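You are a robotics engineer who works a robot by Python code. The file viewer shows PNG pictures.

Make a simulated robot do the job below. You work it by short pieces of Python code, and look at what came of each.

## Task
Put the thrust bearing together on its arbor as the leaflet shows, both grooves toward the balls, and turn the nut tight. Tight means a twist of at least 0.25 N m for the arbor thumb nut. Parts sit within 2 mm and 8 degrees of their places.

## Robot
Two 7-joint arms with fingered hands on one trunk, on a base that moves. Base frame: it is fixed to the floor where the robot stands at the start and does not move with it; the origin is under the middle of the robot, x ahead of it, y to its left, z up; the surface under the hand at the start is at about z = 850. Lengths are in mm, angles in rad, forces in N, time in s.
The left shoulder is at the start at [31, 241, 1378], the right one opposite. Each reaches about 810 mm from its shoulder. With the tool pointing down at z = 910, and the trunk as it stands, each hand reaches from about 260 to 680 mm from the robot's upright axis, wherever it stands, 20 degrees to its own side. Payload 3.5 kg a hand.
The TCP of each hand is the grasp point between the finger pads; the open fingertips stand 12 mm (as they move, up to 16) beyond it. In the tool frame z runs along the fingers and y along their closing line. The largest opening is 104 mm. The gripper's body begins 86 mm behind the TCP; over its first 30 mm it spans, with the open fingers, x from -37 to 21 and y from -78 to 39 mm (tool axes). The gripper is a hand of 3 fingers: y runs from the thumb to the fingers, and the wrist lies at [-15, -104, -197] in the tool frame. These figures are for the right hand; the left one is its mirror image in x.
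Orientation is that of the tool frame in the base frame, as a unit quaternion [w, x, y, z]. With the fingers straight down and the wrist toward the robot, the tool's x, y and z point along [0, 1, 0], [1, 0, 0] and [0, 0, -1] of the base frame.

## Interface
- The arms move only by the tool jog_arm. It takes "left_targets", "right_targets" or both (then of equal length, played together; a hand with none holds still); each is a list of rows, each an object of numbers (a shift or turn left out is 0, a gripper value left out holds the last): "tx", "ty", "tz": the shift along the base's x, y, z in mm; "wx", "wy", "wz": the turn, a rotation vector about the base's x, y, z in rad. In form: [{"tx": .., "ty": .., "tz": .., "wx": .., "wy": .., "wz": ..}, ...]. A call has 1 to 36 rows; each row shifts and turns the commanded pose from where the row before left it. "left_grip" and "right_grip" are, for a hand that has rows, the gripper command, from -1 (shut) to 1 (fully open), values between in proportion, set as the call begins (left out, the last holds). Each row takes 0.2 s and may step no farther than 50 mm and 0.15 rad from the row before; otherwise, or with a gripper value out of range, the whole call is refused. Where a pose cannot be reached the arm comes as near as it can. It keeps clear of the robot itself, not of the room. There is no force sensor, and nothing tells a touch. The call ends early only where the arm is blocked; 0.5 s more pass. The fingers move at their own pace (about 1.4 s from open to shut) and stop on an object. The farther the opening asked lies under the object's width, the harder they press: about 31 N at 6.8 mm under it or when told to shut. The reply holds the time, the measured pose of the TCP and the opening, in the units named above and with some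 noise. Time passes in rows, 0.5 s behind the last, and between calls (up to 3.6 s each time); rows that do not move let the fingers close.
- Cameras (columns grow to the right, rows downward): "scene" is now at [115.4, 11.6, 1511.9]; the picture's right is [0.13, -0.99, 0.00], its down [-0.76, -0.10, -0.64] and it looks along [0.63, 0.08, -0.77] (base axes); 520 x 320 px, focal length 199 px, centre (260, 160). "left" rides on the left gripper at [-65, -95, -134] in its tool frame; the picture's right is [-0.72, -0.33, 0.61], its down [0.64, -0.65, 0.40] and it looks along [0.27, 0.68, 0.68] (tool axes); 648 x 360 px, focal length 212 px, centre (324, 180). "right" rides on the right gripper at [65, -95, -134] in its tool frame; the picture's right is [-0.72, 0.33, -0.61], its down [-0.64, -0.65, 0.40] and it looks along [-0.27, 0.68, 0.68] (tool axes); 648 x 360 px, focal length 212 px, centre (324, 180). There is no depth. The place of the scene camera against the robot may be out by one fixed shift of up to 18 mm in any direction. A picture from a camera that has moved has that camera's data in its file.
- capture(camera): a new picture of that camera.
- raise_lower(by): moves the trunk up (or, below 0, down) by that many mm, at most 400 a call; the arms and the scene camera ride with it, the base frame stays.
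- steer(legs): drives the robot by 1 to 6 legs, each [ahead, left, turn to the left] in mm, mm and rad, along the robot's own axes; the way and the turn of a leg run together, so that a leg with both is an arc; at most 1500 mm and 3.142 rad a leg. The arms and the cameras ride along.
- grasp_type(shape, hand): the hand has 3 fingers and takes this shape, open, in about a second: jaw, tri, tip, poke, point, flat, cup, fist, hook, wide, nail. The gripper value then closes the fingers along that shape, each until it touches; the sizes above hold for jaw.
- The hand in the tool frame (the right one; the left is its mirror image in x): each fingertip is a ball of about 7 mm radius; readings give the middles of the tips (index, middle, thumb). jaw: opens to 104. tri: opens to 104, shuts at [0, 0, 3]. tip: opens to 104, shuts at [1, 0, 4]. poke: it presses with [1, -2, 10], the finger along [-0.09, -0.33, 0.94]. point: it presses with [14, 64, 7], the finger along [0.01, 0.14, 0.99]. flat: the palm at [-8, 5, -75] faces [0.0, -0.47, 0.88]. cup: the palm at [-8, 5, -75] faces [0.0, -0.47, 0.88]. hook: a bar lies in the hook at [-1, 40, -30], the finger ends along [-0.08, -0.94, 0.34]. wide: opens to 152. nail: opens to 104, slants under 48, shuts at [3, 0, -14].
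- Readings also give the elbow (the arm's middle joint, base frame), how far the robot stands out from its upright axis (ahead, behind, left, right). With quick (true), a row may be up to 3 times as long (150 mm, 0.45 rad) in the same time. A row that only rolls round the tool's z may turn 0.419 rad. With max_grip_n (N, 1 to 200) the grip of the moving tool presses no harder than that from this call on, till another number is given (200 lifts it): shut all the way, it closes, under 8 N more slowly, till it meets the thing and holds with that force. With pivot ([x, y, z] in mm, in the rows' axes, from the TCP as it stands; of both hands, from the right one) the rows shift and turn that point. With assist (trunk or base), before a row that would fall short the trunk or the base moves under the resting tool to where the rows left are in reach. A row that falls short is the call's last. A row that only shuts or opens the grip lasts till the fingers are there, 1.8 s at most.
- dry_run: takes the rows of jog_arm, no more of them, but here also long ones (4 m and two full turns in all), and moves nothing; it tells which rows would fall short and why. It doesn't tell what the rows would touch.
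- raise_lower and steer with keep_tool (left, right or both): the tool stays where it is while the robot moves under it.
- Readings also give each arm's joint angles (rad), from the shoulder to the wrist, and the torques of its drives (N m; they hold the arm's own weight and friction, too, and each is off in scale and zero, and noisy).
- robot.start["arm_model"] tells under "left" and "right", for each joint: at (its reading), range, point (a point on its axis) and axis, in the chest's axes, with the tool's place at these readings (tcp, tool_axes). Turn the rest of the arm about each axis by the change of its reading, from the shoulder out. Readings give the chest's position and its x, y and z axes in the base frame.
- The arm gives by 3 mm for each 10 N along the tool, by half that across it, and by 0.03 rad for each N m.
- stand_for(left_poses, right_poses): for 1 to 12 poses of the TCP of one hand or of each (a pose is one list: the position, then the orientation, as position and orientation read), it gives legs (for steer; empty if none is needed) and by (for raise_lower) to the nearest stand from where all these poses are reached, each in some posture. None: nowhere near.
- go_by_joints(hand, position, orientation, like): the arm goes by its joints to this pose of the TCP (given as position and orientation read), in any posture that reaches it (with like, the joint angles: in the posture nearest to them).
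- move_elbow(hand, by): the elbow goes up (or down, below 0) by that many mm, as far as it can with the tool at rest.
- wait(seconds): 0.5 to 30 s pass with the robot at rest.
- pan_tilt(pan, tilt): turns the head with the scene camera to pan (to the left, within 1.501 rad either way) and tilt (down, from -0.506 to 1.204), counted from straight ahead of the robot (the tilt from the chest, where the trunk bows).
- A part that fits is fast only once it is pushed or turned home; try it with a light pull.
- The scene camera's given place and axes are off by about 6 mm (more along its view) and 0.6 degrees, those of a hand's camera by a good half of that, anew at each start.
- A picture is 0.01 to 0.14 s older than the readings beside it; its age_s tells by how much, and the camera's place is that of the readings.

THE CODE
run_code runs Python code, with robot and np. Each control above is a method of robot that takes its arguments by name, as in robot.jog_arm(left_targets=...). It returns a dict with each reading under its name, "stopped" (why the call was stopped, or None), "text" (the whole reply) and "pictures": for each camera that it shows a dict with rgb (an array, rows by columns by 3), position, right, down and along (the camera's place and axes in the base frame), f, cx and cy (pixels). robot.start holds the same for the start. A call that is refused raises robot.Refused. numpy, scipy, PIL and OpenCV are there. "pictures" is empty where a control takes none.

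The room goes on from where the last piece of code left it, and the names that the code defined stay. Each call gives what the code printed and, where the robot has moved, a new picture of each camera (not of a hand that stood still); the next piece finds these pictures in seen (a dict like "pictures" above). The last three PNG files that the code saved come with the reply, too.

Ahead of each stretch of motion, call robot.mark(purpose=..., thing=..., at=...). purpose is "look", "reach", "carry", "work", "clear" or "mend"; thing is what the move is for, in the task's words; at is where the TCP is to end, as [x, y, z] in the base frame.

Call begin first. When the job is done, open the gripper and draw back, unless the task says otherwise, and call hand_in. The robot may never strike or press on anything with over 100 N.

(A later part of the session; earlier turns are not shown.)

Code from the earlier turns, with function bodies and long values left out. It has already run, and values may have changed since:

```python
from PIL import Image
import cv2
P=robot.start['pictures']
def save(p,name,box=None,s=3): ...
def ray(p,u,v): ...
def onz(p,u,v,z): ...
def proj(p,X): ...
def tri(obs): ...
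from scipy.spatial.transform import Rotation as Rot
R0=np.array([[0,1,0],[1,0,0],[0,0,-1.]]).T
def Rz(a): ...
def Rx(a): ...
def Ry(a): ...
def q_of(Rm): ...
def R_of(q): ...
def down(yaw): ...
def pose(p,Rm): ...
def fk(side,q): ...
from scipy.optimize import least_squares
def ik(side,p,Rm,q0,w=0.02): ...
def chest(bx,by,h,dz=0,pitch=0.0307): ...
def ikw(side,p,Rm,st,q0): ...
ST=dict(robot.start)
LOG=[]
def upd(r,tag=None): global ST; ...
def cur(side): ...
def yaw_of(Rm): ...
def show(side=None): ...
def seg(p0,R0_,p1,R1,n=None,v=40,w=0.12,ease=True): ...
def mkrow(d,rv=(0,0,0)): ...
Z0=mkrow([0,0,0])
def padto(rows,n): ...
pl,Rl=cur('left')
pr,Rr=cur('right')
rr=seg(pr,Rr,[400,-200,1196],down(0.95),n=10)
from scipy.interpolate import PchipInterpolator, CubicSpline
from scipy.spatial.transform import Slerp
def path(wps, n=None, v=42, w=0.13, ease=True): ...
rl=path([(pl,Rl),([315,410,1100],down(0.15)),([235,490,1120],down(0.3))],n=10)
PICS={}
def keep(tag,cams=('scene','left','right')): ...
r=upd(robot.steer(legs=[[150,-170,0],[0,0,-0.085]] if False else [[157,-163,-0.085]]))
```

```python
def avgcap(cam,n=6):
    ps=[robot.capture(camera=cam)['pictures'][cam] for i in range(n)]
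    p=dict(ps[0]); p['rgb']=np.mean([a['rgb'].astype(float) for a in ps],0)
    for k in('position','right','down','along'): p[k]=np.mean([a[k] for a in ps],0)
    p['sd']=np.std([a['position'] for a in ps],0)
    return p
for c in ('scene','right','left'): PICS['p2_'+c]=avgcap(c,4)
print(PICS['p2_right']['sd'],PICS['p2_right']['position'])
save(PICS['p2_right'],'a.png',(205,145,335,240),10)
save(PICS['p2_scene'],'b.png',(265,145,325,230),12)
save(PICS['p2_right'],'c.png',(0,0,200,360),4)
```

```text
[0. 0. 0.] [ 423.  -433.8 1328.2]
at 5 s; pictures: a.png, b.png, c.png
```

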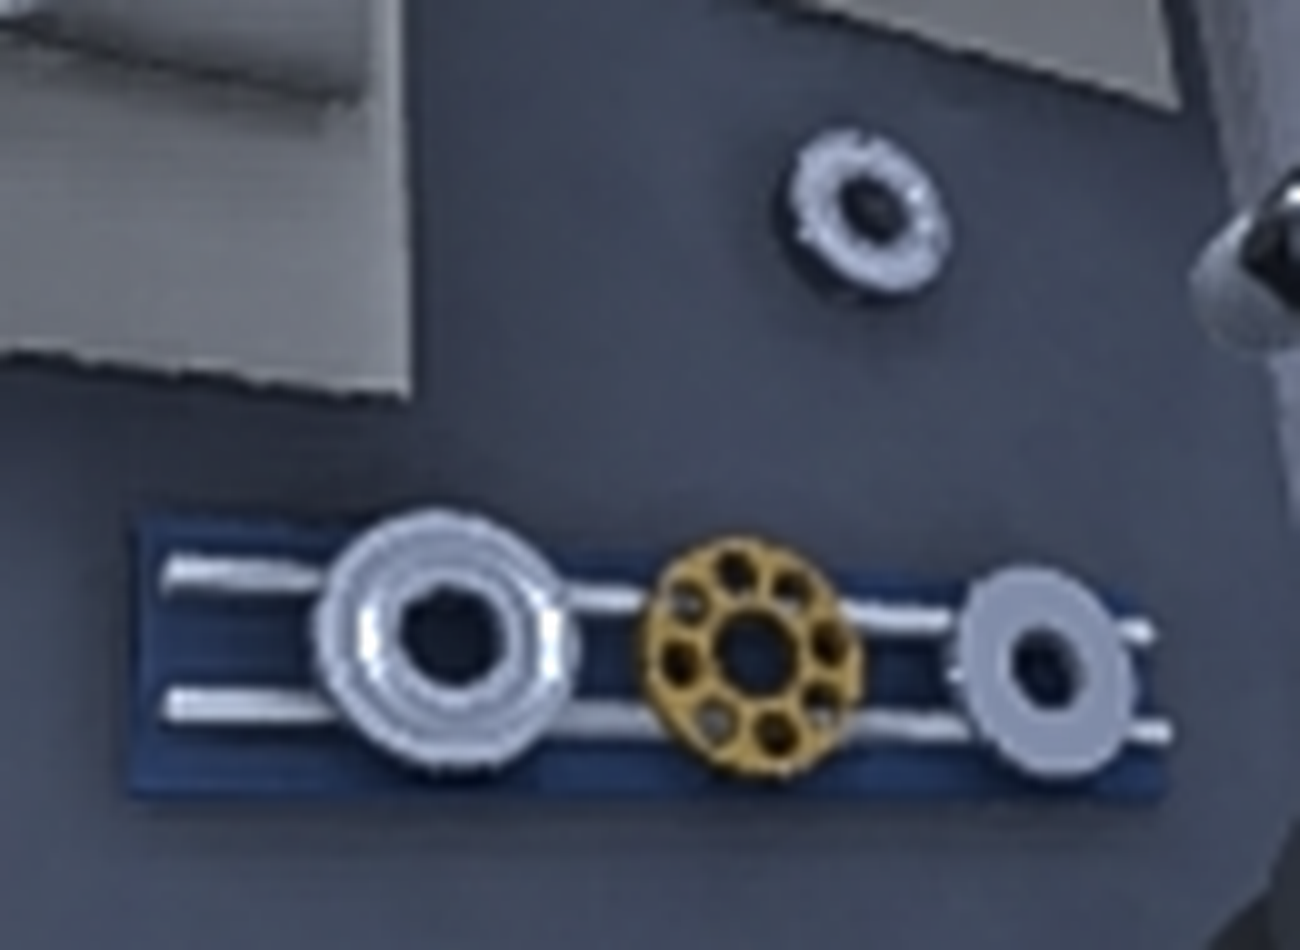

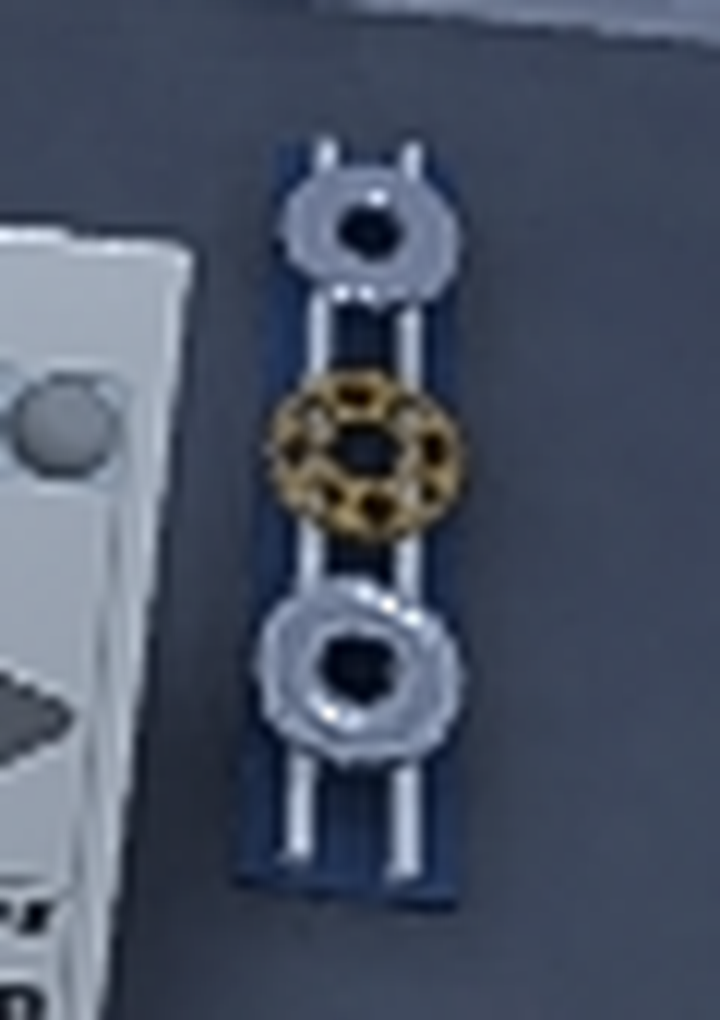

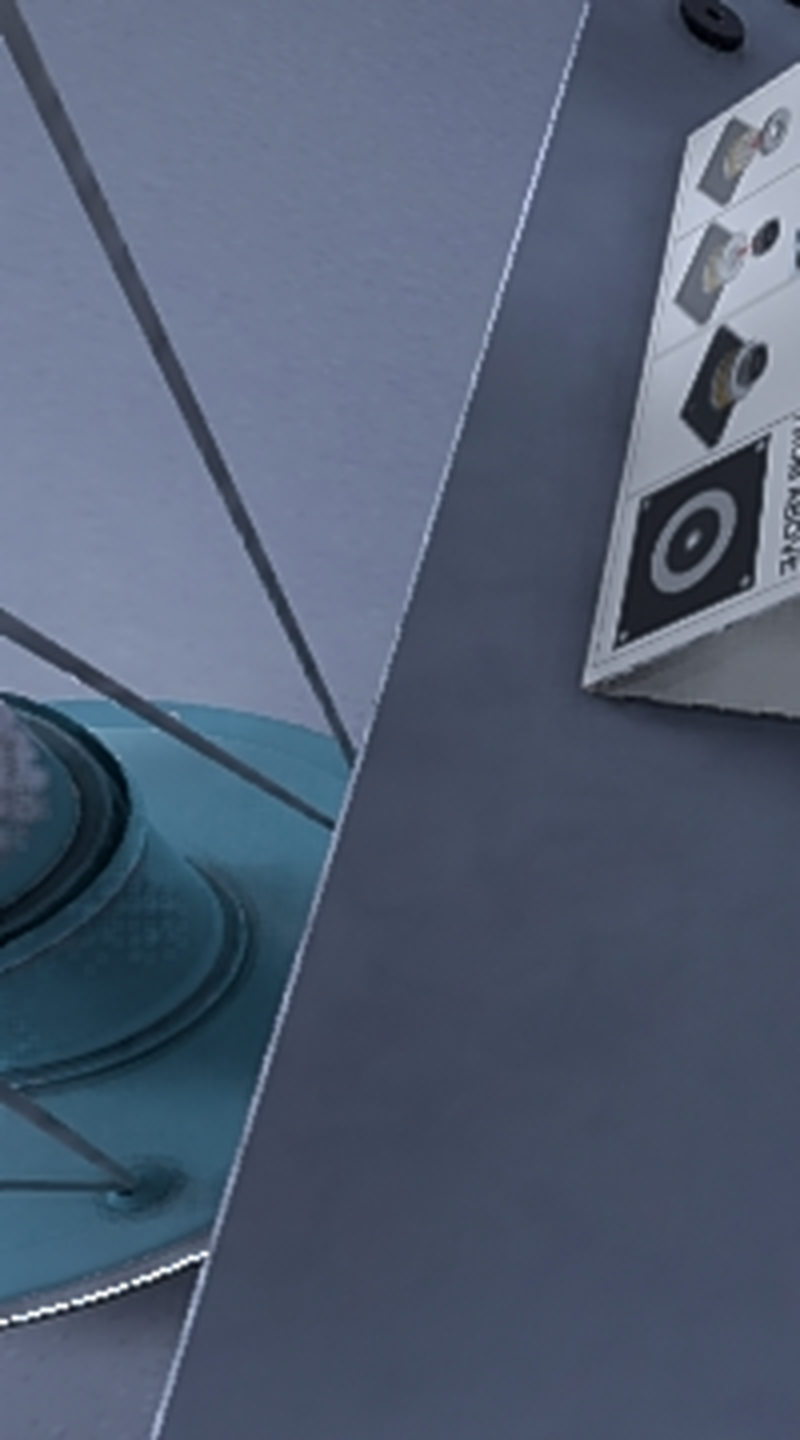

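```python
S2=PICS['p2_scene'];R2=PICS['p2_right']
# pixel convention: continuous coords with pixel i covering [i,i+1]
for n,a,b in [('race1',(357,666),(449,637)),('cage',(365,451),(755,654)),('race2',(371,230),(1045,668))]:
    X,res=tri([(S2,265+a[0]/12,145+a[1]/12),(R2,205+b[0]/10,145+b[1]/10)]); print(n,X,res)
for n,a,b in [('plate near L',(237,885),(135,513)),('plate near R',(460,908),(130,797)),('rail L',(295,862),(165,573)),('rail R',(402,880),(165,708)),('rail L far',(327,140),(1155,632)),('rail R far',(413,143),(1172,730))]:
    X,res=tri([(S2,265+a[0]/12,145+a[1]/12),(R2,205+b[0]/10,145+b[1]/10)]); print(n,X,res)
from scipy.ndimage import map_coordinates, gaussian_filter
def topview(p,c,z,half=50,s=8,yaw=0):
    n=int(2*half*s); g=(np.arange(n)+0.5)/s-half
    # image up = +x, image left = +y
    A,B=np.meshgrid(-g,-g,indexing='ij')
    X=np.stack([c[0]+A*np.cos(yaw)-B*np.sin(yaw),c[1]+A*np.sin(yaw)+B*np.cos(yaw),np.full_like(A,z)],-1)
    uv=proj(p,X); img=np.asarray(p['rgb'],float)
    return np.stack([map_coordinates(img[...,k],[uv[...,1]-0.5,uv[...,0]-0.5],order=3,mode='nearest') for k in range(3)],-1).clip(0,255).astype(np.uint8)
def grid(im,c,half,s,step=10):
    im=np.ascontiguousarray(im)
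    for x in np.arange(np.ceil((c[0]-half)/step)*step,c[0]+half,step):
        v=int((c[0]+half-x)*s); cv2.line(im,(0,v),(12,v),(255,255,0),1); cv2.putText(im,'%d'%x,(14,v+4),0,0.4,(255,255,0),1)
    for y in np.arange(np.ceil((c[1]-half)/step)*step,c[1]+half,step):
        u=int((c[1]+half-y)*s); cv2.line(im,(u,0),(u,12),(255,255,0),1); cv2.putText(im,'%d'%y,(u-14,24),0,0.4,(255,255,0),1)
    return im
Image.fromarray(grid(topview(R2,(690,-295),880,150,4),(690,-295),150,4,20)).save('a.png')
```

```text
race1 [ 622.64 -281.65  854.35] [array([0. , 0.1]), array([ 0.2, -0.1])]
cage [ 700.99 -289.29  855.81] [array([-0. , -0.1]), array([-0.2,  0. ])]
race2 [ 790.82 -297.4   858.71] [array([-0. , -0.1]), array([-0.1,  0. ])]
plate near L [ 559.76 -244.36  836.2 ] [array([-0., -0.]), array([-0.1,  0. ])]
plate near R [ 556.1  -309.74  834.36] [array([-0., -0.]), array([-0.,  0.])]
rail L [ 564.06 -261.04  842.79] [array([0. , 0.1]), array([ 0.2, -0.1])]
rail R [ 561.93 -292.16  840.55] [array([-0.1, -0.2]), array([-0.3,  0.1])]
rail L far [ 838.84 -285.97  851.99] [array([ 0. , -0.3]), array([-0.5,  0.1])]
rail R far [ 836.5  -316.64  853.37] [array([-0. , -0.2]), array([-0.2,  0.1])]
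at 5 s; pictures: a.png
```

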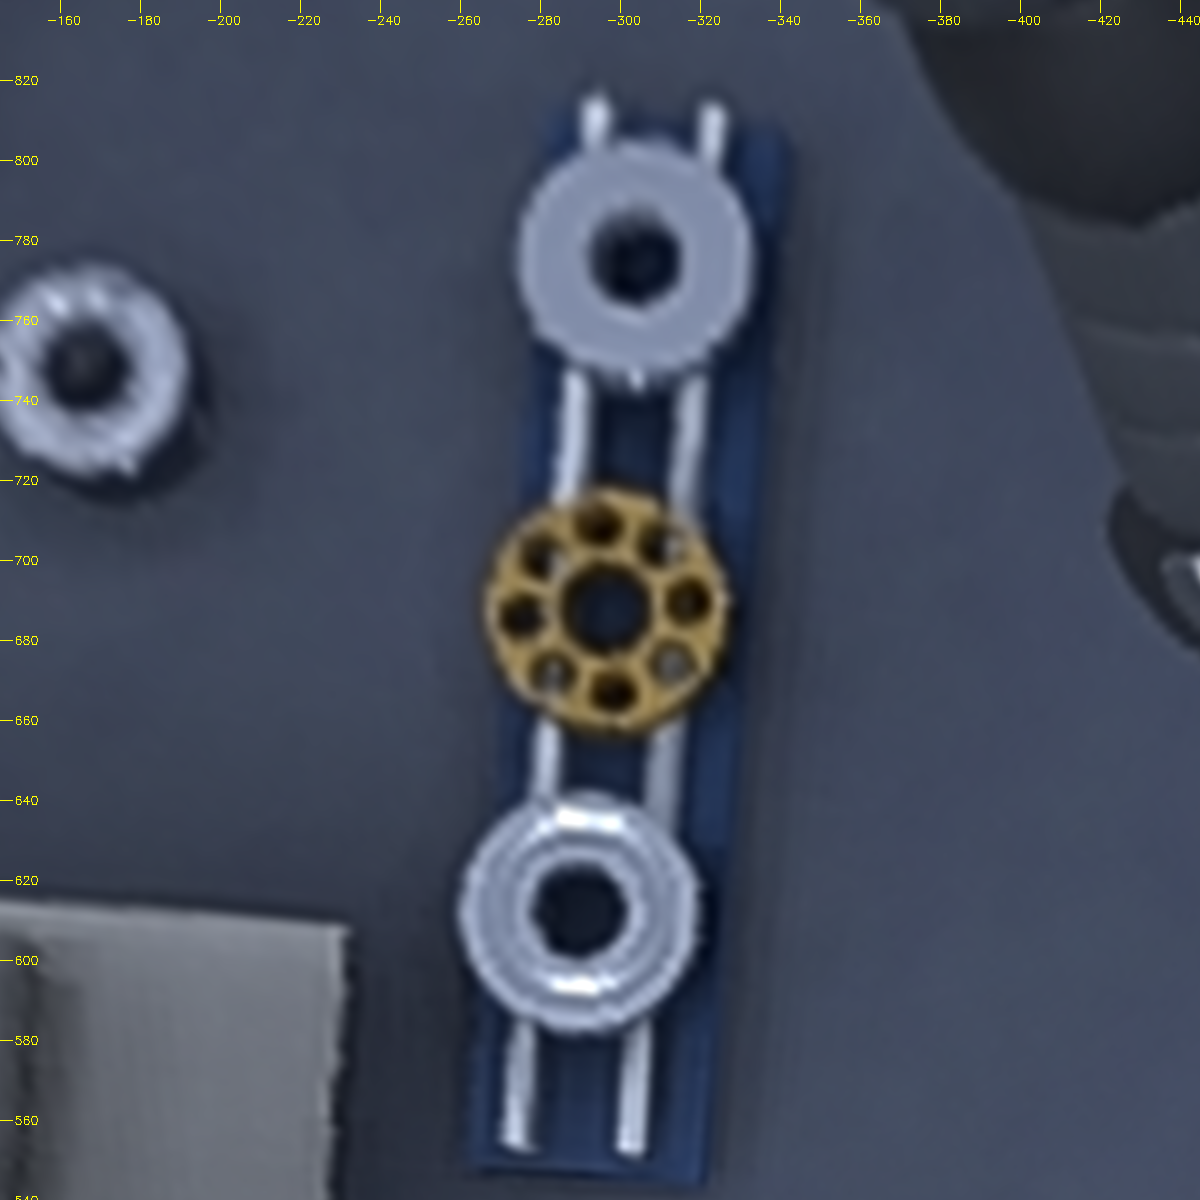

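```python
def gv(w): return float(np.clip(-1+2*w/104.,-1,1))
def jog(side,rows,grip=None,dry=False,**kw):
    a={side+'_targets':rows}
    if dry: 
        t=robot.dry_run(**a)['text']; print(t.split('\n')[0]); return t
    if grip is not None: a[side+'_grip']=float(grip)
    a.update(kw)
    return upd(robot.jog_arm(**a))
for st in [(151,-173,-0.087,0),(151,-173,-0.087,-60),(190,-120,-0.087,0),(190,-120,-0.087,-60),(190,-120,-0.087,-130)]:
  for p in ([617,-287,878],[694,-294,878],[780,-302,878]):
    q,e,pts=ikw('right',p,down(0.95),st,np.array([0.6,0.5,-0.5,1.3,0.3,-1.2,0.5]))
    print(st,p,round(e,1),q)
pr,Rr=cur('right')
rows=path([(pr,Rr),([608,-305,1010],down(1.0))])
jog('right',rows,dry=True)
jog('right',path([(pr,Rr),([608,-305,1010],down(1.0)),([617,-287,875],down(1.0))]),dry=True)
```

```text
(151, -173, -0.087, 0) [617, -287, 878] 0.0 [ 0.53  0.27 -0.74  1.22  0.89 -0.91 -0.63]
(151, -173, -0.087, 0) [694, -294, 878] 0.0 [ 0.78 -0.   -0.44  0.59  0.88 -0.9  -1.06]
(151, -173, -0.087, 0) [780, -302, 878] 55.2 [ 1.04 -0.04 -0.96  0.2   1.53 -0.69 -1.23]
(151, -173, -0.087, -60) [617, -287, 878] 0.0 [ 0.57  0.34 -0.74  1.43  0.87 -1.05 -0.47]
(151, -173, -0.087, -60) [694, -294, 878] 0.0 [ 0.75  0.12 -0.57  0.95  0.89 -1.05 -0.78]
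(151, -173, -0.087, -60) [780, -302, 878] 32.0 [ 1.15 -0.03 -1.16  0.2   1.69 -0.78 -1.16]
(190, -120, -0.087, 0) [617, -287, 878] 0.0 [ 0.42  0.46 -0.72  1.42  0.96 -0.91 -0.63]
(190, -120, -0.087, 0) [694, -294, 878] 0.0 [ 0.61  0.22 -0.53  0.98  0.97 -0.98 -0.94]
(190, -120, -0.087, 0) [780, -302, 878] 25.7 [ 1.01  0.05 -0.87  0.2   1.52 -0.78 -1.34]
(190, -120, -0.087, -60) [617, -287, 878] 0.0 [ 0.46  0.53 -0.7   1.62  0.95 -1.04 -0.48]
(190, -120, -0.087, -60) [694, -294, 878] 0.0 [ 0.62  0.32 -0.58  1.22  0.97 -1.1  -0.74]
(190, -120, -0.087, -60) [780, -302, 878] 2.0 [ 1.08  0.01 -0.38  0.2   1.01 -0.95 -1.29]
(190, -120, -0.087, -130) [617, -287, 878] 0.0 [ 0.52  0.57 -0.65  1.79  0.97 -1.21 -0.36]
(190, -120, -0.087, -130) [694, -294, 878] 0.0 [ 0.68  0.38 -0.58  1.41  0.98 -1.25 -0.58]
(190, -120, -0.087, -130) [780, -302, 878] 0.0 [ 0.95  0.13 -0.42  0.76  0.91 -1.21 -0.93]
every row is in reach
every row is in reach
at 5 s; pictures: scene
```

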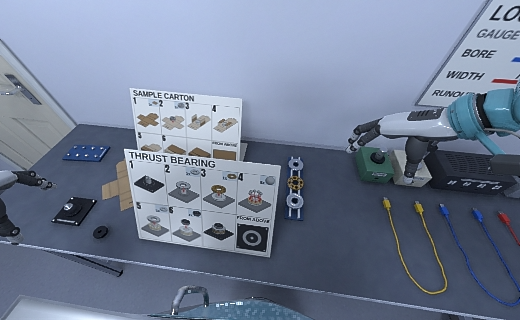

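```python
robot.mark(purpose="reach",thing="lower race (groove up)",at=[617,-287,875])
r=jog('right',rows,grip=gv(82)); show('right'); print(ST['right_fingertips'])
PICS['r1a']=avgcap('right',4); p=PICS['r1a']
print(p['position'],p['along'])
Image.fromarray(grid(topview(p,(690,-295),872,150,4),(690,-295),150,4,20)).save('a.png')
save(p,'b.png',(150,100,400,330),5)
```

```text
right [ 605.8 -304.3 1009.6] yaw 1.003 z [-0.003, -0.003, -1.0] w 84.2 q [1.075, 0.672, -1.393, 1.653, 1.248, -0.812, -0.159] el [366.2, -594.0, 1252.5]
t 6.5 base [151.1, -173.8, -0.087] chest [162.6, -171.1, 1376.7]
[[6.1, 47.9, 3.9], [-10.4, 47.6, 4.1], [-0.6, -49.7, 2.7]]
[ 499.5 -349.3 1144.2] [ 0.59  0.43 -0.68]
at 7 s; pictures: scene, right, a.png, b.png
```

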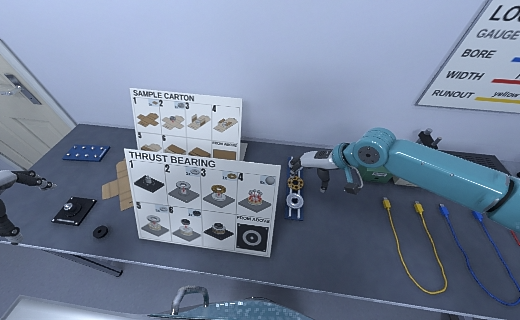

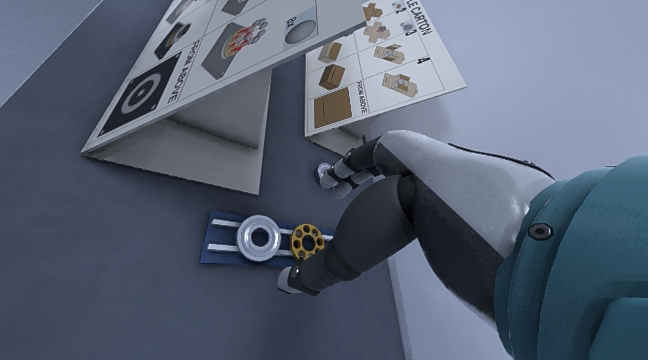

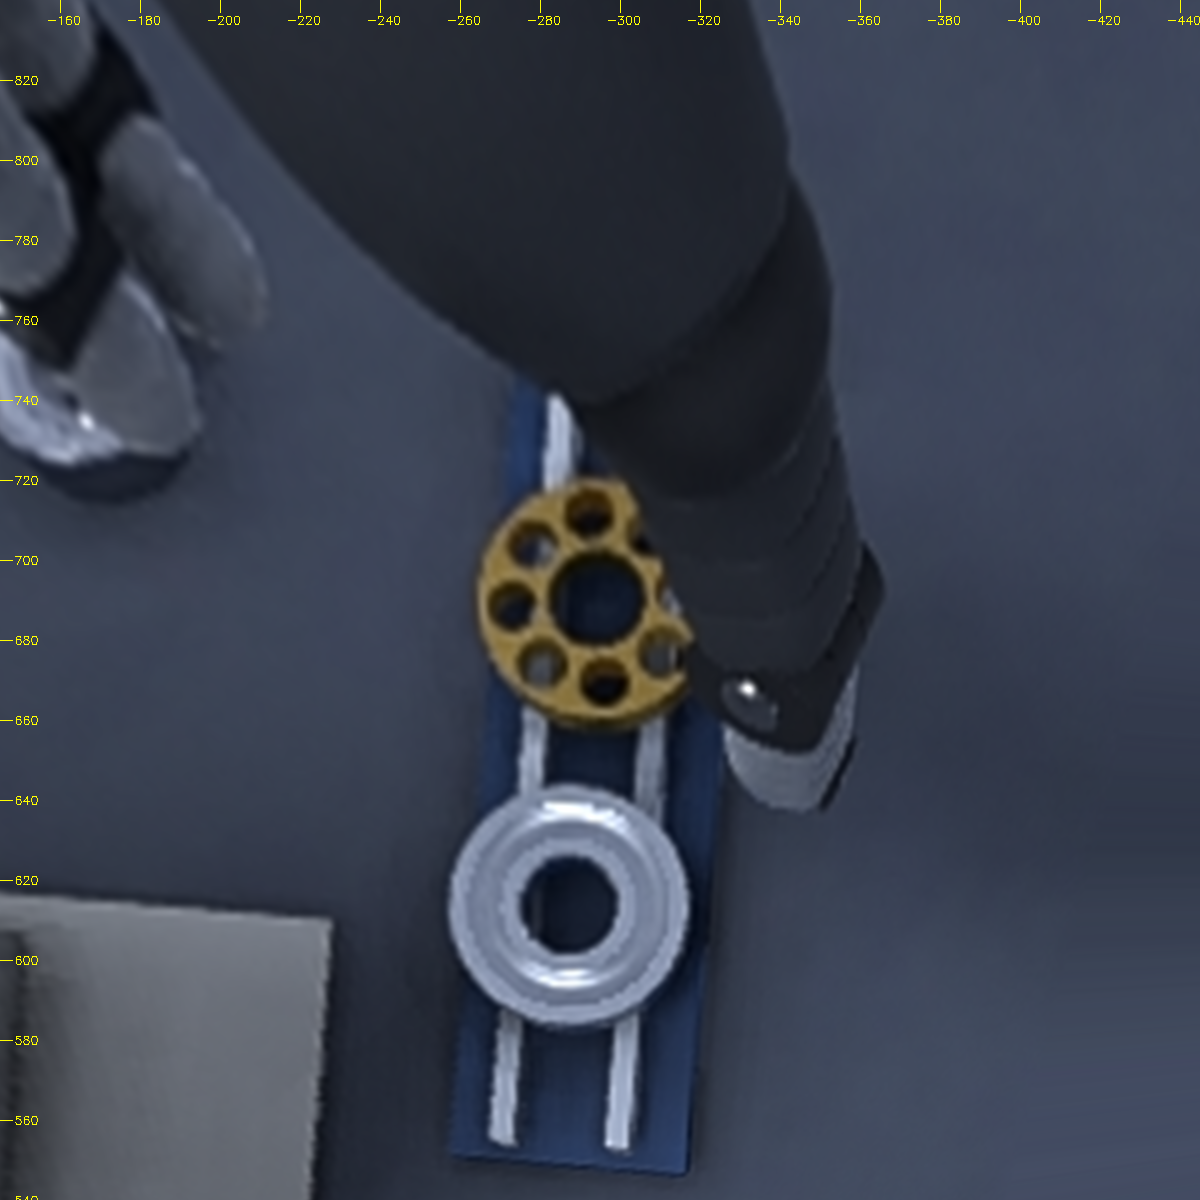

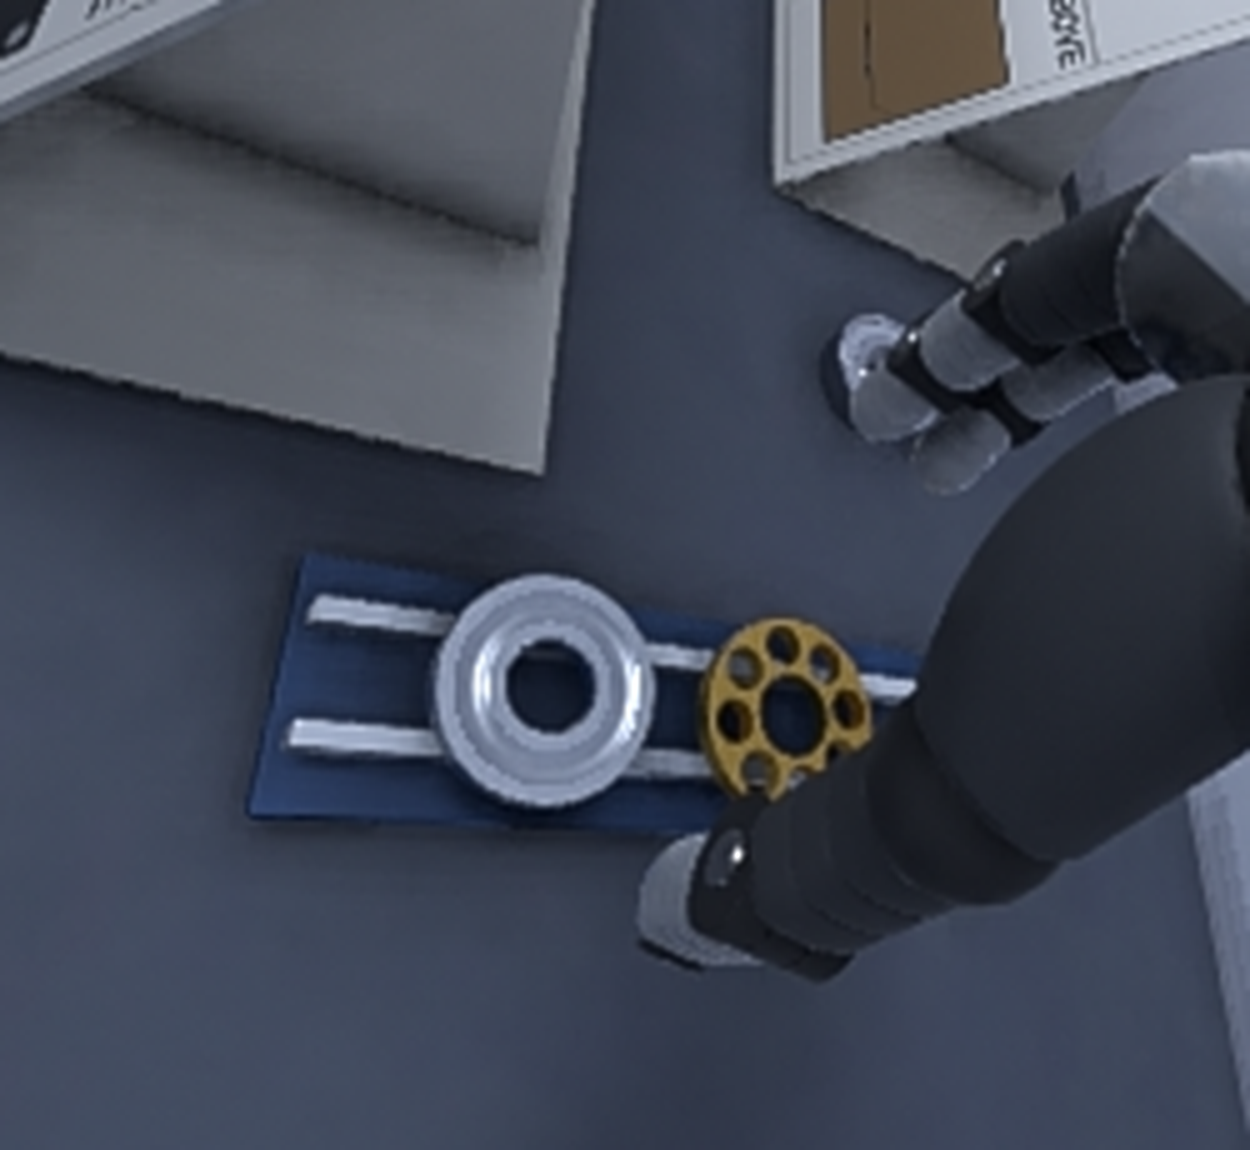

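```python
def circ(c,r,th,nrm=None):
    e1=np.array([1.,0,0]);e2=np.array([0,1.,0])
    if nrm is not None:
        nrm=np.array(nrm,float)/np.linalg.norm(nrm); e1=e1-nrm*(e1@nrm); e1/=np.linalg.norm(e1); e2=np.cross(nrm,e1)
    return np.array(c,float)+r*(np.cos(th)[:,None]*e1+np.sin(th)[:,None]*e2)
def samp(img,uv): return map_coordinates(img,[uv[...,1]-0.5,uv[...,0]-0.5],order=3,mode='nearest')
def gray(p,ch=None):
    a=np.asarray(p['rgb'],float)
    return a.mean(2) if ch is None else a@np.array(ch,float)
def edges(p,c,r,sign,rng=2.5,th=None,ch=None,minG=6,nrm=None):
    # sign=+1: brighter outside, -1: brighter inside, 0: any
    if th is None: th=np.linspace(0,2*np.pi,90,endpoint=False)
    g=gray(p,ch); uv=proj(p,circ(c,r,th,nrm)); t=proj(p,circ(c,r,th+0.01,nrm))-uv; o=proj(p,circ(c,r+0.1,th,nrm))-uv
    n=np.stack([t[:,1],-t[:,0]],1); n/=np.linalg.norm(n,axis=1)[:,None]; n*=np.sign((n*o).sum(1))[:,None]
    s=np.arange(-rng-0.5,rng+0.51,0.1); v=samp(g,uv[:,None,:]+s[None,:,None]*n[:,None,:])
    d=(v[:,10:]-v[:,:-10]); sc=s[5:-5]; d=d*sign if sign else abs(d)
    i=d.argmax(1); G=d.max(1); ok=(G>minG)&(i>0)&(i<len(sc)-1)
    return (uv+sc[i][:,None]*n)[ok]
def onzv(p,uv,z):
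    d=p['along']+np.outer((uv[:,0]-p['cx'])/p['f'],p['right'])+np.outer((uv[:,1]-p['cy'])/p['f'],p['down'])
    return p['position']+d*((z-p['position'][2])/d[:,2])[:,None]
def fitc(xy,c0,r0,fixr=False,fs=0.3):
    f=lambda a:np.linalg.norm(xy[:,:2]-a[:2],axis=1)-(r0 if fixr else a[2])
    r=least_squares(f,[c0[0],c0[1],r0],loss='cauchy',f_scale=fs); return r.x,np.median(abs(r.fun))
def fitcircle(p,c,r,sign,rng=2.5,fixr=False,**k):
    c=np.array(c,float)
    for it in range(3):
        e=edges(p,c,r,sign,rng if it==0 else min(rng,1.5),**k); x,m=fitc(onzv(p,e,c[2]),c,r,fixr); c[:2]=x[:2]; r=x[2]
    return c,r,m,e
def overlay(p,items,name,box=None,s=8,gam=1.0):
    a=(255*(np.asarray(p['rgb'],float)/255).clip(0,1)**gam).astype(np.uint8)
    if box is None:
        allp=np.vstack([i[0] for i in items]); box=(int(allp[:,0].min()-15),int(allp[:,1].min()-15),int(allp[:,0].max()+15),int(allp[:,1].max()+15))
    im=Image.fromarray(a).crop(box); im=np.array(im.resize((im.width*s,im.height*s),Image.BICUBIC))
    for uv,col in items:
        for u,v in np.atleast_2d(uv): cv2.circle(im,(int((u-box[0])*s),int((v-box[1])*s)),1,col,-1)
    if name: Image.fromarray(im).save(name)
    return im
TH=np.linspace(0,2*np.pi,90,endpoint=False)
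for z in (866,872,878):
    for tag in ('p2_right','r1a'):
        p=PICS[tag]; c0=onz(p,*( (249.9,208.7) if tag=='p2_right' else (260,237.5)),z)
        c,r_,m,e=fitcircle(p,c0,30,-1); c2,r2,m2,e2=fitcircle(p,c0,12.3,1)
        print(z,tag,c,round(r_,2),round(m,2),'|',c2,round(r2,2),round(m2,2))
overlay(p,[(e,(255,0,0)),(e2,(0,255,0))],'a.png',s=12);
```

```text
866 p2_right [ 618.1  -285.29  866.  ] 30.56 0.25 | [ 618.42 -285.27  866.  ] 12.43 0.23
866 r1a [ 616.34 -285.81  866.  ] 30.54 0.14 | [ 616.26 -285.94  866.  ] 12.61 0.14
872 p2_right [ 615.56 -287.22  872.  ] 30.18 0.24 | [ 615.9  -287.15  872.  ] 12.29 0.21
872 r1a [ 613.82 -287.18  872.  ] 29.88 0.13 | [ 613.74 -287.3   872.  ] 12.34 0.14
878 p2_right [ 613.01 -289.13  878.  ] 29.78 0.22 | [ 613.34 -289.11  878.  ] 12.11 0.23
878 r1a [ 611.3  -288.55  878.  ] 29.21 0.13 | [ 611.22 -288.67  878.  ] 12.06 0.14
at 7 s; pictures: a.png
```

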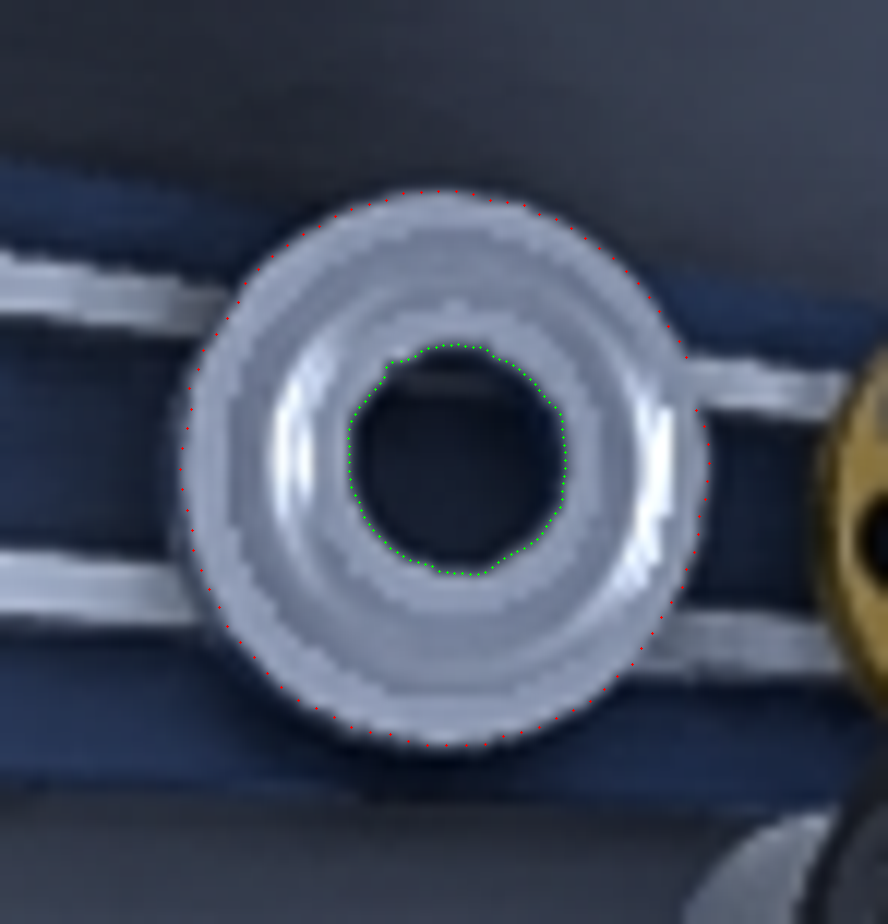

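```python
pr,Rr=cur('right')
r=jog('right',path([(pr,Rr),([614.5,-287,915],down(1.0))]),grip=gv(78)); show('right'); print(ST['right_fingertips'])
PICS['r1b']=avgcap('right',4); p=PICS['r1b']
pr,Rr=cur('right'); print('cam in tool',Rr.T@(p['position']-pr),Rr.T@p['along'])
Image.fromarray(grid(topview(p,(620,-287),871,60,8),(620,-287),60,8,10)).save('a.png')
save(p,'b.png',(180,130,400,330),5)
```

```text
right [ 616.6 -287.4  916.5] yaw 0.993 z [0.002, -0.001, -1.0] w 76.7 q [0.935, 0.51, -1.422, 1.358, 1.222, -0.644, -0.305] el [376.3, -555.4, 1207.6]
t 7.7 base [151.1, -173.8, -0.087] chest [162.6, -171.1, 1376.7]
[[6.0, 45.2, 4.3], [-11.6, 44.8, 3.2], [0.1, -45.1, 2.7]]
cam in tool [  66.64  -93.79 -133.28] [-0.27  0.68  0.68]
at 8 s; pictures: scene, right, a.png, b.png
```

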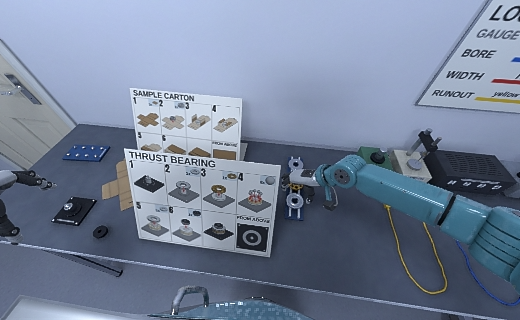

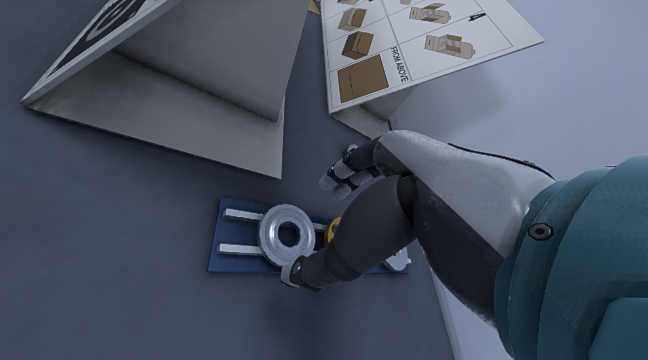

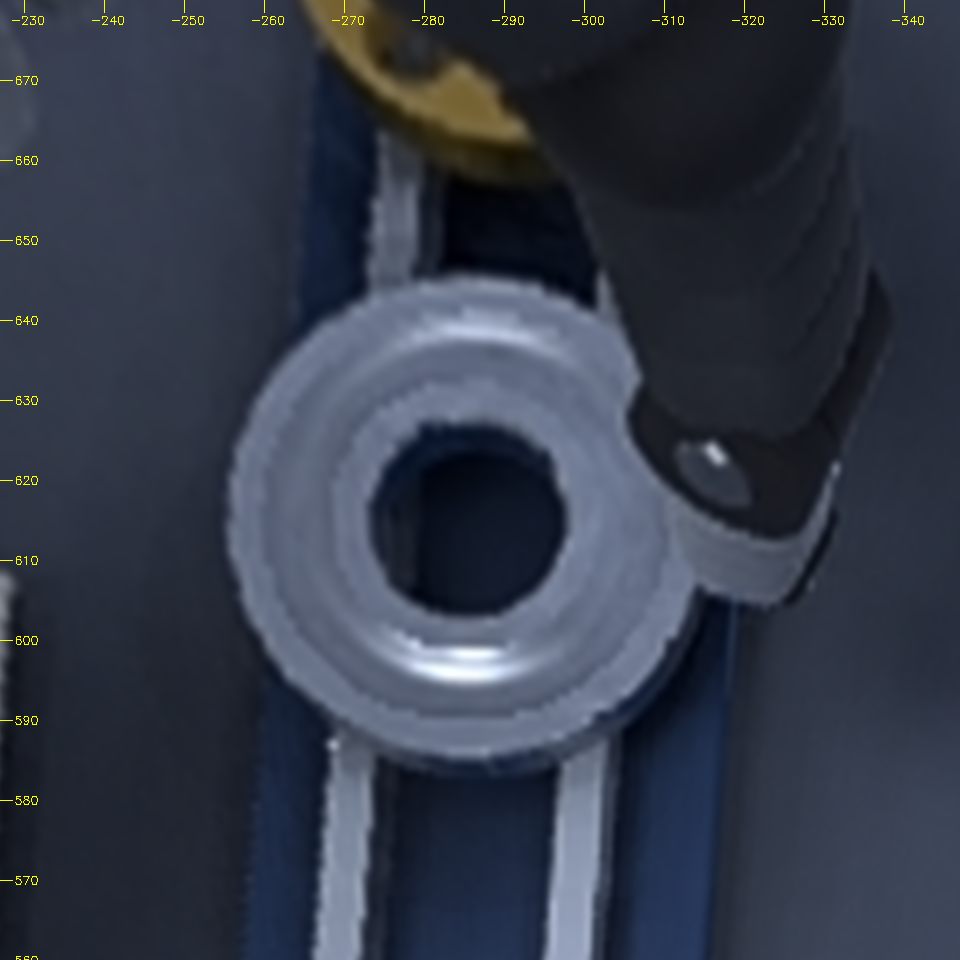

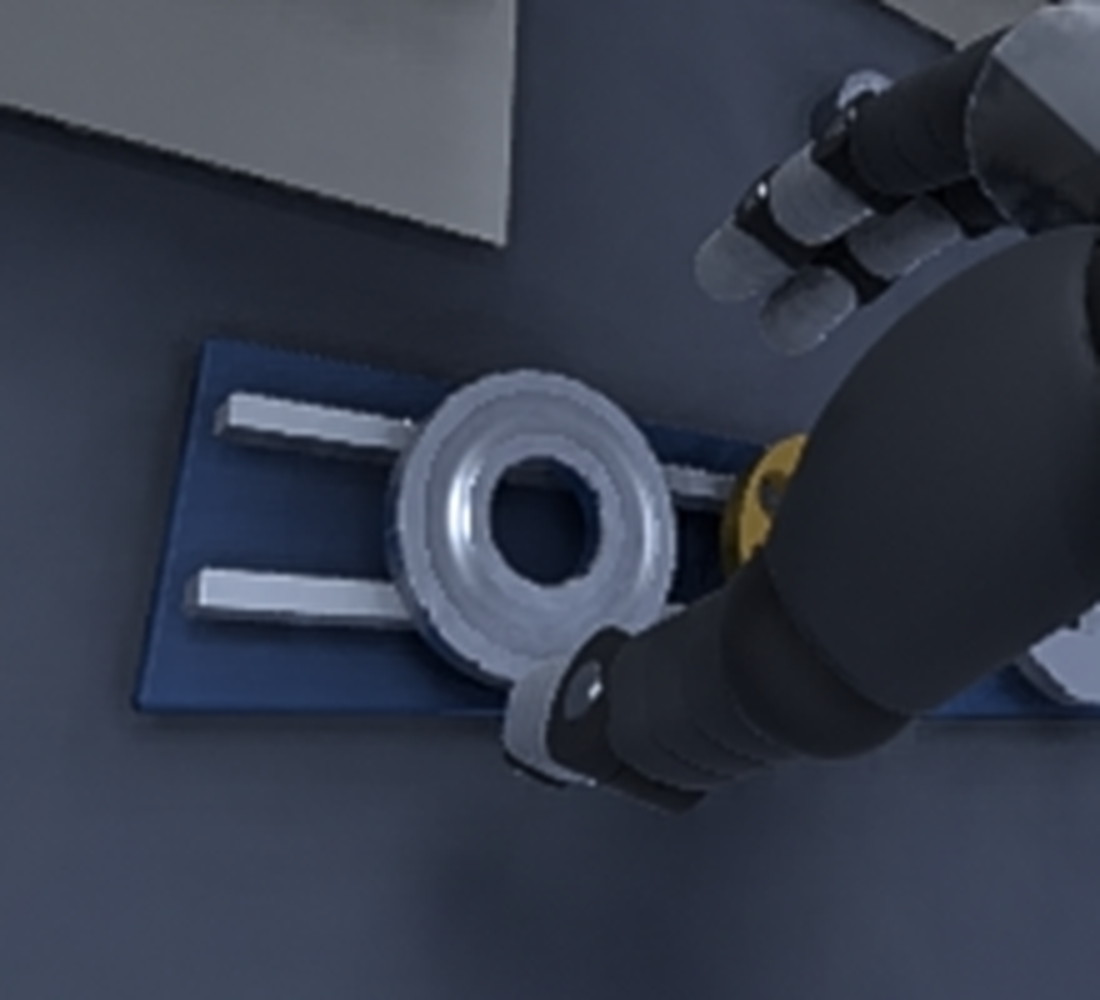

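```python
for z in (868,870,872,874):
    for tag,uv in (('p2_right',(249.9,208.7)),('r1a',(260,237.5)),('r1b',(289,234.2))):
        p=PICS[tag]; c0=onz(p,*uv,z)
        c,r_,m,e=fitcircle(p,c0,30,-1); c2,r2,m2,e2=fitcircle(p,c0,12.3,1)
        print(z,tag,c,round(r_,2),round(m,2),'|',c2,round(r2,2),round(m2,2))
for tag,r in LOG:
    print(r['t'],r['left_position'],r['left_orientation'],r['left_joint angles'],[ (k,v['position']) for k,v in r['pictures'].items()])
print([(k,v['position']) for k,v in seen.items()], PICS['r1b']['position'])
for i in range(3):
    r=robot.capture(camera='left'); print(r.keys(), r['pictures']['left']['position'],r['pictures']['left']['along'])
print(PICS['p2_left']['position'])
p=PICS['r1b']
print('rail',tri([(PICS['r1a'],150+315/5,100+595/5),(p,180+232/5,130+394/5)]), tri([(PICS['r1a'],150+293/5,100+718/5),(p,180+202/5,130+569/5)]))
print('plate',tri([(PICS['r1a'],150+302/5,100+556/5),(p,180+207/5,130+340/5)]), tri([(PICS['r1a'],150+248/5,100+815/5),(p,180+137/5,130+708/5)]))
print('leaflet foot',tri([(PICS['r1a'],150+544/5,100+474/5),(p,180+506/5,130+246/5)]))
```

```text
868 p2_right [ 617.23 -285.92  868.  ] 30.44 0.24 | [ 617.58 -285.9   868.  ] 12.38 0.23
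868 r1a [ 615.5  -286.27  868.  ] 30.32 0.14 | [ 615.42 -286.42  868.  ] 12.51 0.15
868 r1b [ 617.21 -284.63  868.  ] 30.5 0.14 | [ 616.8  -284.69  868.  ] 12.51 0.11
870 p2_right [ 616.39 -286.57  870.  ] 30.31 0.24 | [ 616.73 -286.52  870.  ] 12.33 0.23
870 r1a [ 614.65 -286.72  870.  ] 30.1 0.13 | [ 614.57 -286.85  870.  ] 12.42 0.14
870 r1b [ 616.03 -285.13  870.  ] 30.17 0.14 | [ 615.61 -285.18  870.  ] 12.37 0.11
872 p2_right [ 615.56 -287.22  872.  ] 30.18 0.24 | [ 615.9  -287.15  872.  ] 12.29 0.21
872 r1a [ 613.82 -287.18  872.  ] 29.88 0.13 | [ 613.74 -287.3   872.  ] 12.34 0.14
872 r1b [ 614.83 -285.63  872.  ] 29.83 0.14 | [ 614.43 -285.68  872.  ] 12.24 0.11
874 p2_right [ 614.71 -287.85  874.  ] 30.03 0.25 | [ 615.03 -287.81  874.  ] 12.22 0.23
874 r1a [ 612.97 -287.64  874.  ] 29.66 0.13 | [ 612.9  -287.78  874.  ] 12.24 0.14
874 r1b [ 613.65 -286.12  874.  ] 29.49 0.14 | [ 613.25 -286.17  874.  ] 12.1 0.1
2.5 [235.1, 489.4, 1121.5] [0.003, 0.593, 0.805, -0.001] [-0.586, 0.539, 1.065, 2.416, 0.963, -1.55, 0.136] []
4.6 [426.8, 297.1, 1121.7] [0.001, 0.627, 0.779, -0.001] [-0.586, 0.541, 1.061, 2.416, 0.962, -1.55, 0.138] []
6.5 [426.4, 297.3, 1121.8] [0.001, 0.627, 0.779, -0.001] [-0.586, 0.543, 1.065, 2.417, 0.963, -1.552, 0.138] []
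7.7 [426.3, 297.3, 1121.7] [0.001, 0.627, 0.779, -0.001] [-0.586, 0.543, 1.065, 2.417, 0.963, -1.552, 0.138] []
[('scene', array([ 267.5, -169.1, 1510.2])), ('right', array([ 509.3, -329.5, 1049.6])), ('left', array([ 345.9,  214.9, 1256.4]))] [ 509.3 -329.5 1049.6]
dict_keys(['stopped', 'text', 'taken', 'pictures']) [ 345.9  214.9 1256.4] [ 0.61  0.41 -0.68]
dict_keys(['stopped', 'text', 'taken', 'pictures']) [ 345.9  214.9 1256.4] [ 0.61  0.41 -0.68]
dict_keys(['stopped', 'text', 'taken', 'pictures']) [ 345.9  214.9 1256.4] [ 0.61  0.41 -0.68]
[ 346.4  214.7 1256.4]
rail (array([ 550.69, -273.66,  892.11]), [array([0.1, 0.2]), array([-0.2, -0.3])]) (array([ 550.07, -298.42,  886.97]), [array([ 0.1, -0.6]), array([-0.1,  0.8])])
plate (array([ 549.51, -260.88,  879.87]), [array([0.2, 0.1]), array([-0.2, -0.2])]) (array([ 551.4 , -312.65,  847.47]), [array([ 0.8, -0.7]), array([-1.1,  1.1])])
leaflet foot (array([ 616.54, -220.41,  856.57]), [array([-0.1, -0.2]), array([0.1, 0.2])])
at 8 s; pictures: none, as the robot has not moved
```

```python
CAMT={'right':np.array([65.,-95,-134]),'left':np.array([-65.,-95,-134])}
def camR(p): return np.array([p['right'],p['down'],p['along']]).T
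CAMR={}
for s in('right','left'):
    CAMR[s]=R0.T@camR(P[s]) if False else R_of(robot.start[s+'_orientation']).T@camR(P[s])
    print(np.round(CAMR[s].T,4).tolist())
pr,Rr=cur('right'); print(np.round((Rr.T@camR(PICS['r1b'])).T,4).tolist())
def toolpic(p,side):
    q=dict(p); q['position']=CAMT[side].copy(); q['right'],q['down'],q['along']=CAMR[side].T; return q
def sphere_outline(p,c,r,n=60):
    d=np.array(c,float)-p['position']; D=np.linalg.norm(d); d/=D
    return proj(p,circ(np.array(c,float)-d*r*r/D,r*np.sqrt(1-(r/D)**2),np.linspace(0,2*np.pi,n,endpoint=False),d))
tp=toolpic(PICS['r1b'],'right')
its=[(sphere_outline(tp,c,7),(255,0,0)) for c in ([6.1,45,3.8],[-11,45,3.8],[0,-45.3,2.7])]
overlay(tp,its,'a.png',box=(265,145,385,305),s=8,gam=0.6)
tp=toolpic(PICS['p2_right'],'right')
its=[(sphere_outline(tp,c,7),(255,0,0)) for c in ([6.1,58.5,3.3],[-11,58.7,3.8],[0,-59.5,2])]
overlay(tp,its,'b.png',box=(255,145,385,320),s=8,gam=0.6);
```

```text
[[-0.7203, 0.3256, -0.6126], [-0.6405, -0.6513, 0.4067], [-0.2666, 0.6854, 0.6777]]
[[-0.7197, -0.3292, 0.6113], [0.641, -0.6533, 0.4028], [0.2667, 0.6818, 0.6811]]
[[-0.7184, 0.3254, -0.6148], [-0.6411, -0.6527, 0.4036], [-0.27, 0.6842, 0.6775]]
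at 8 s; pictures: a.png, b.png
```

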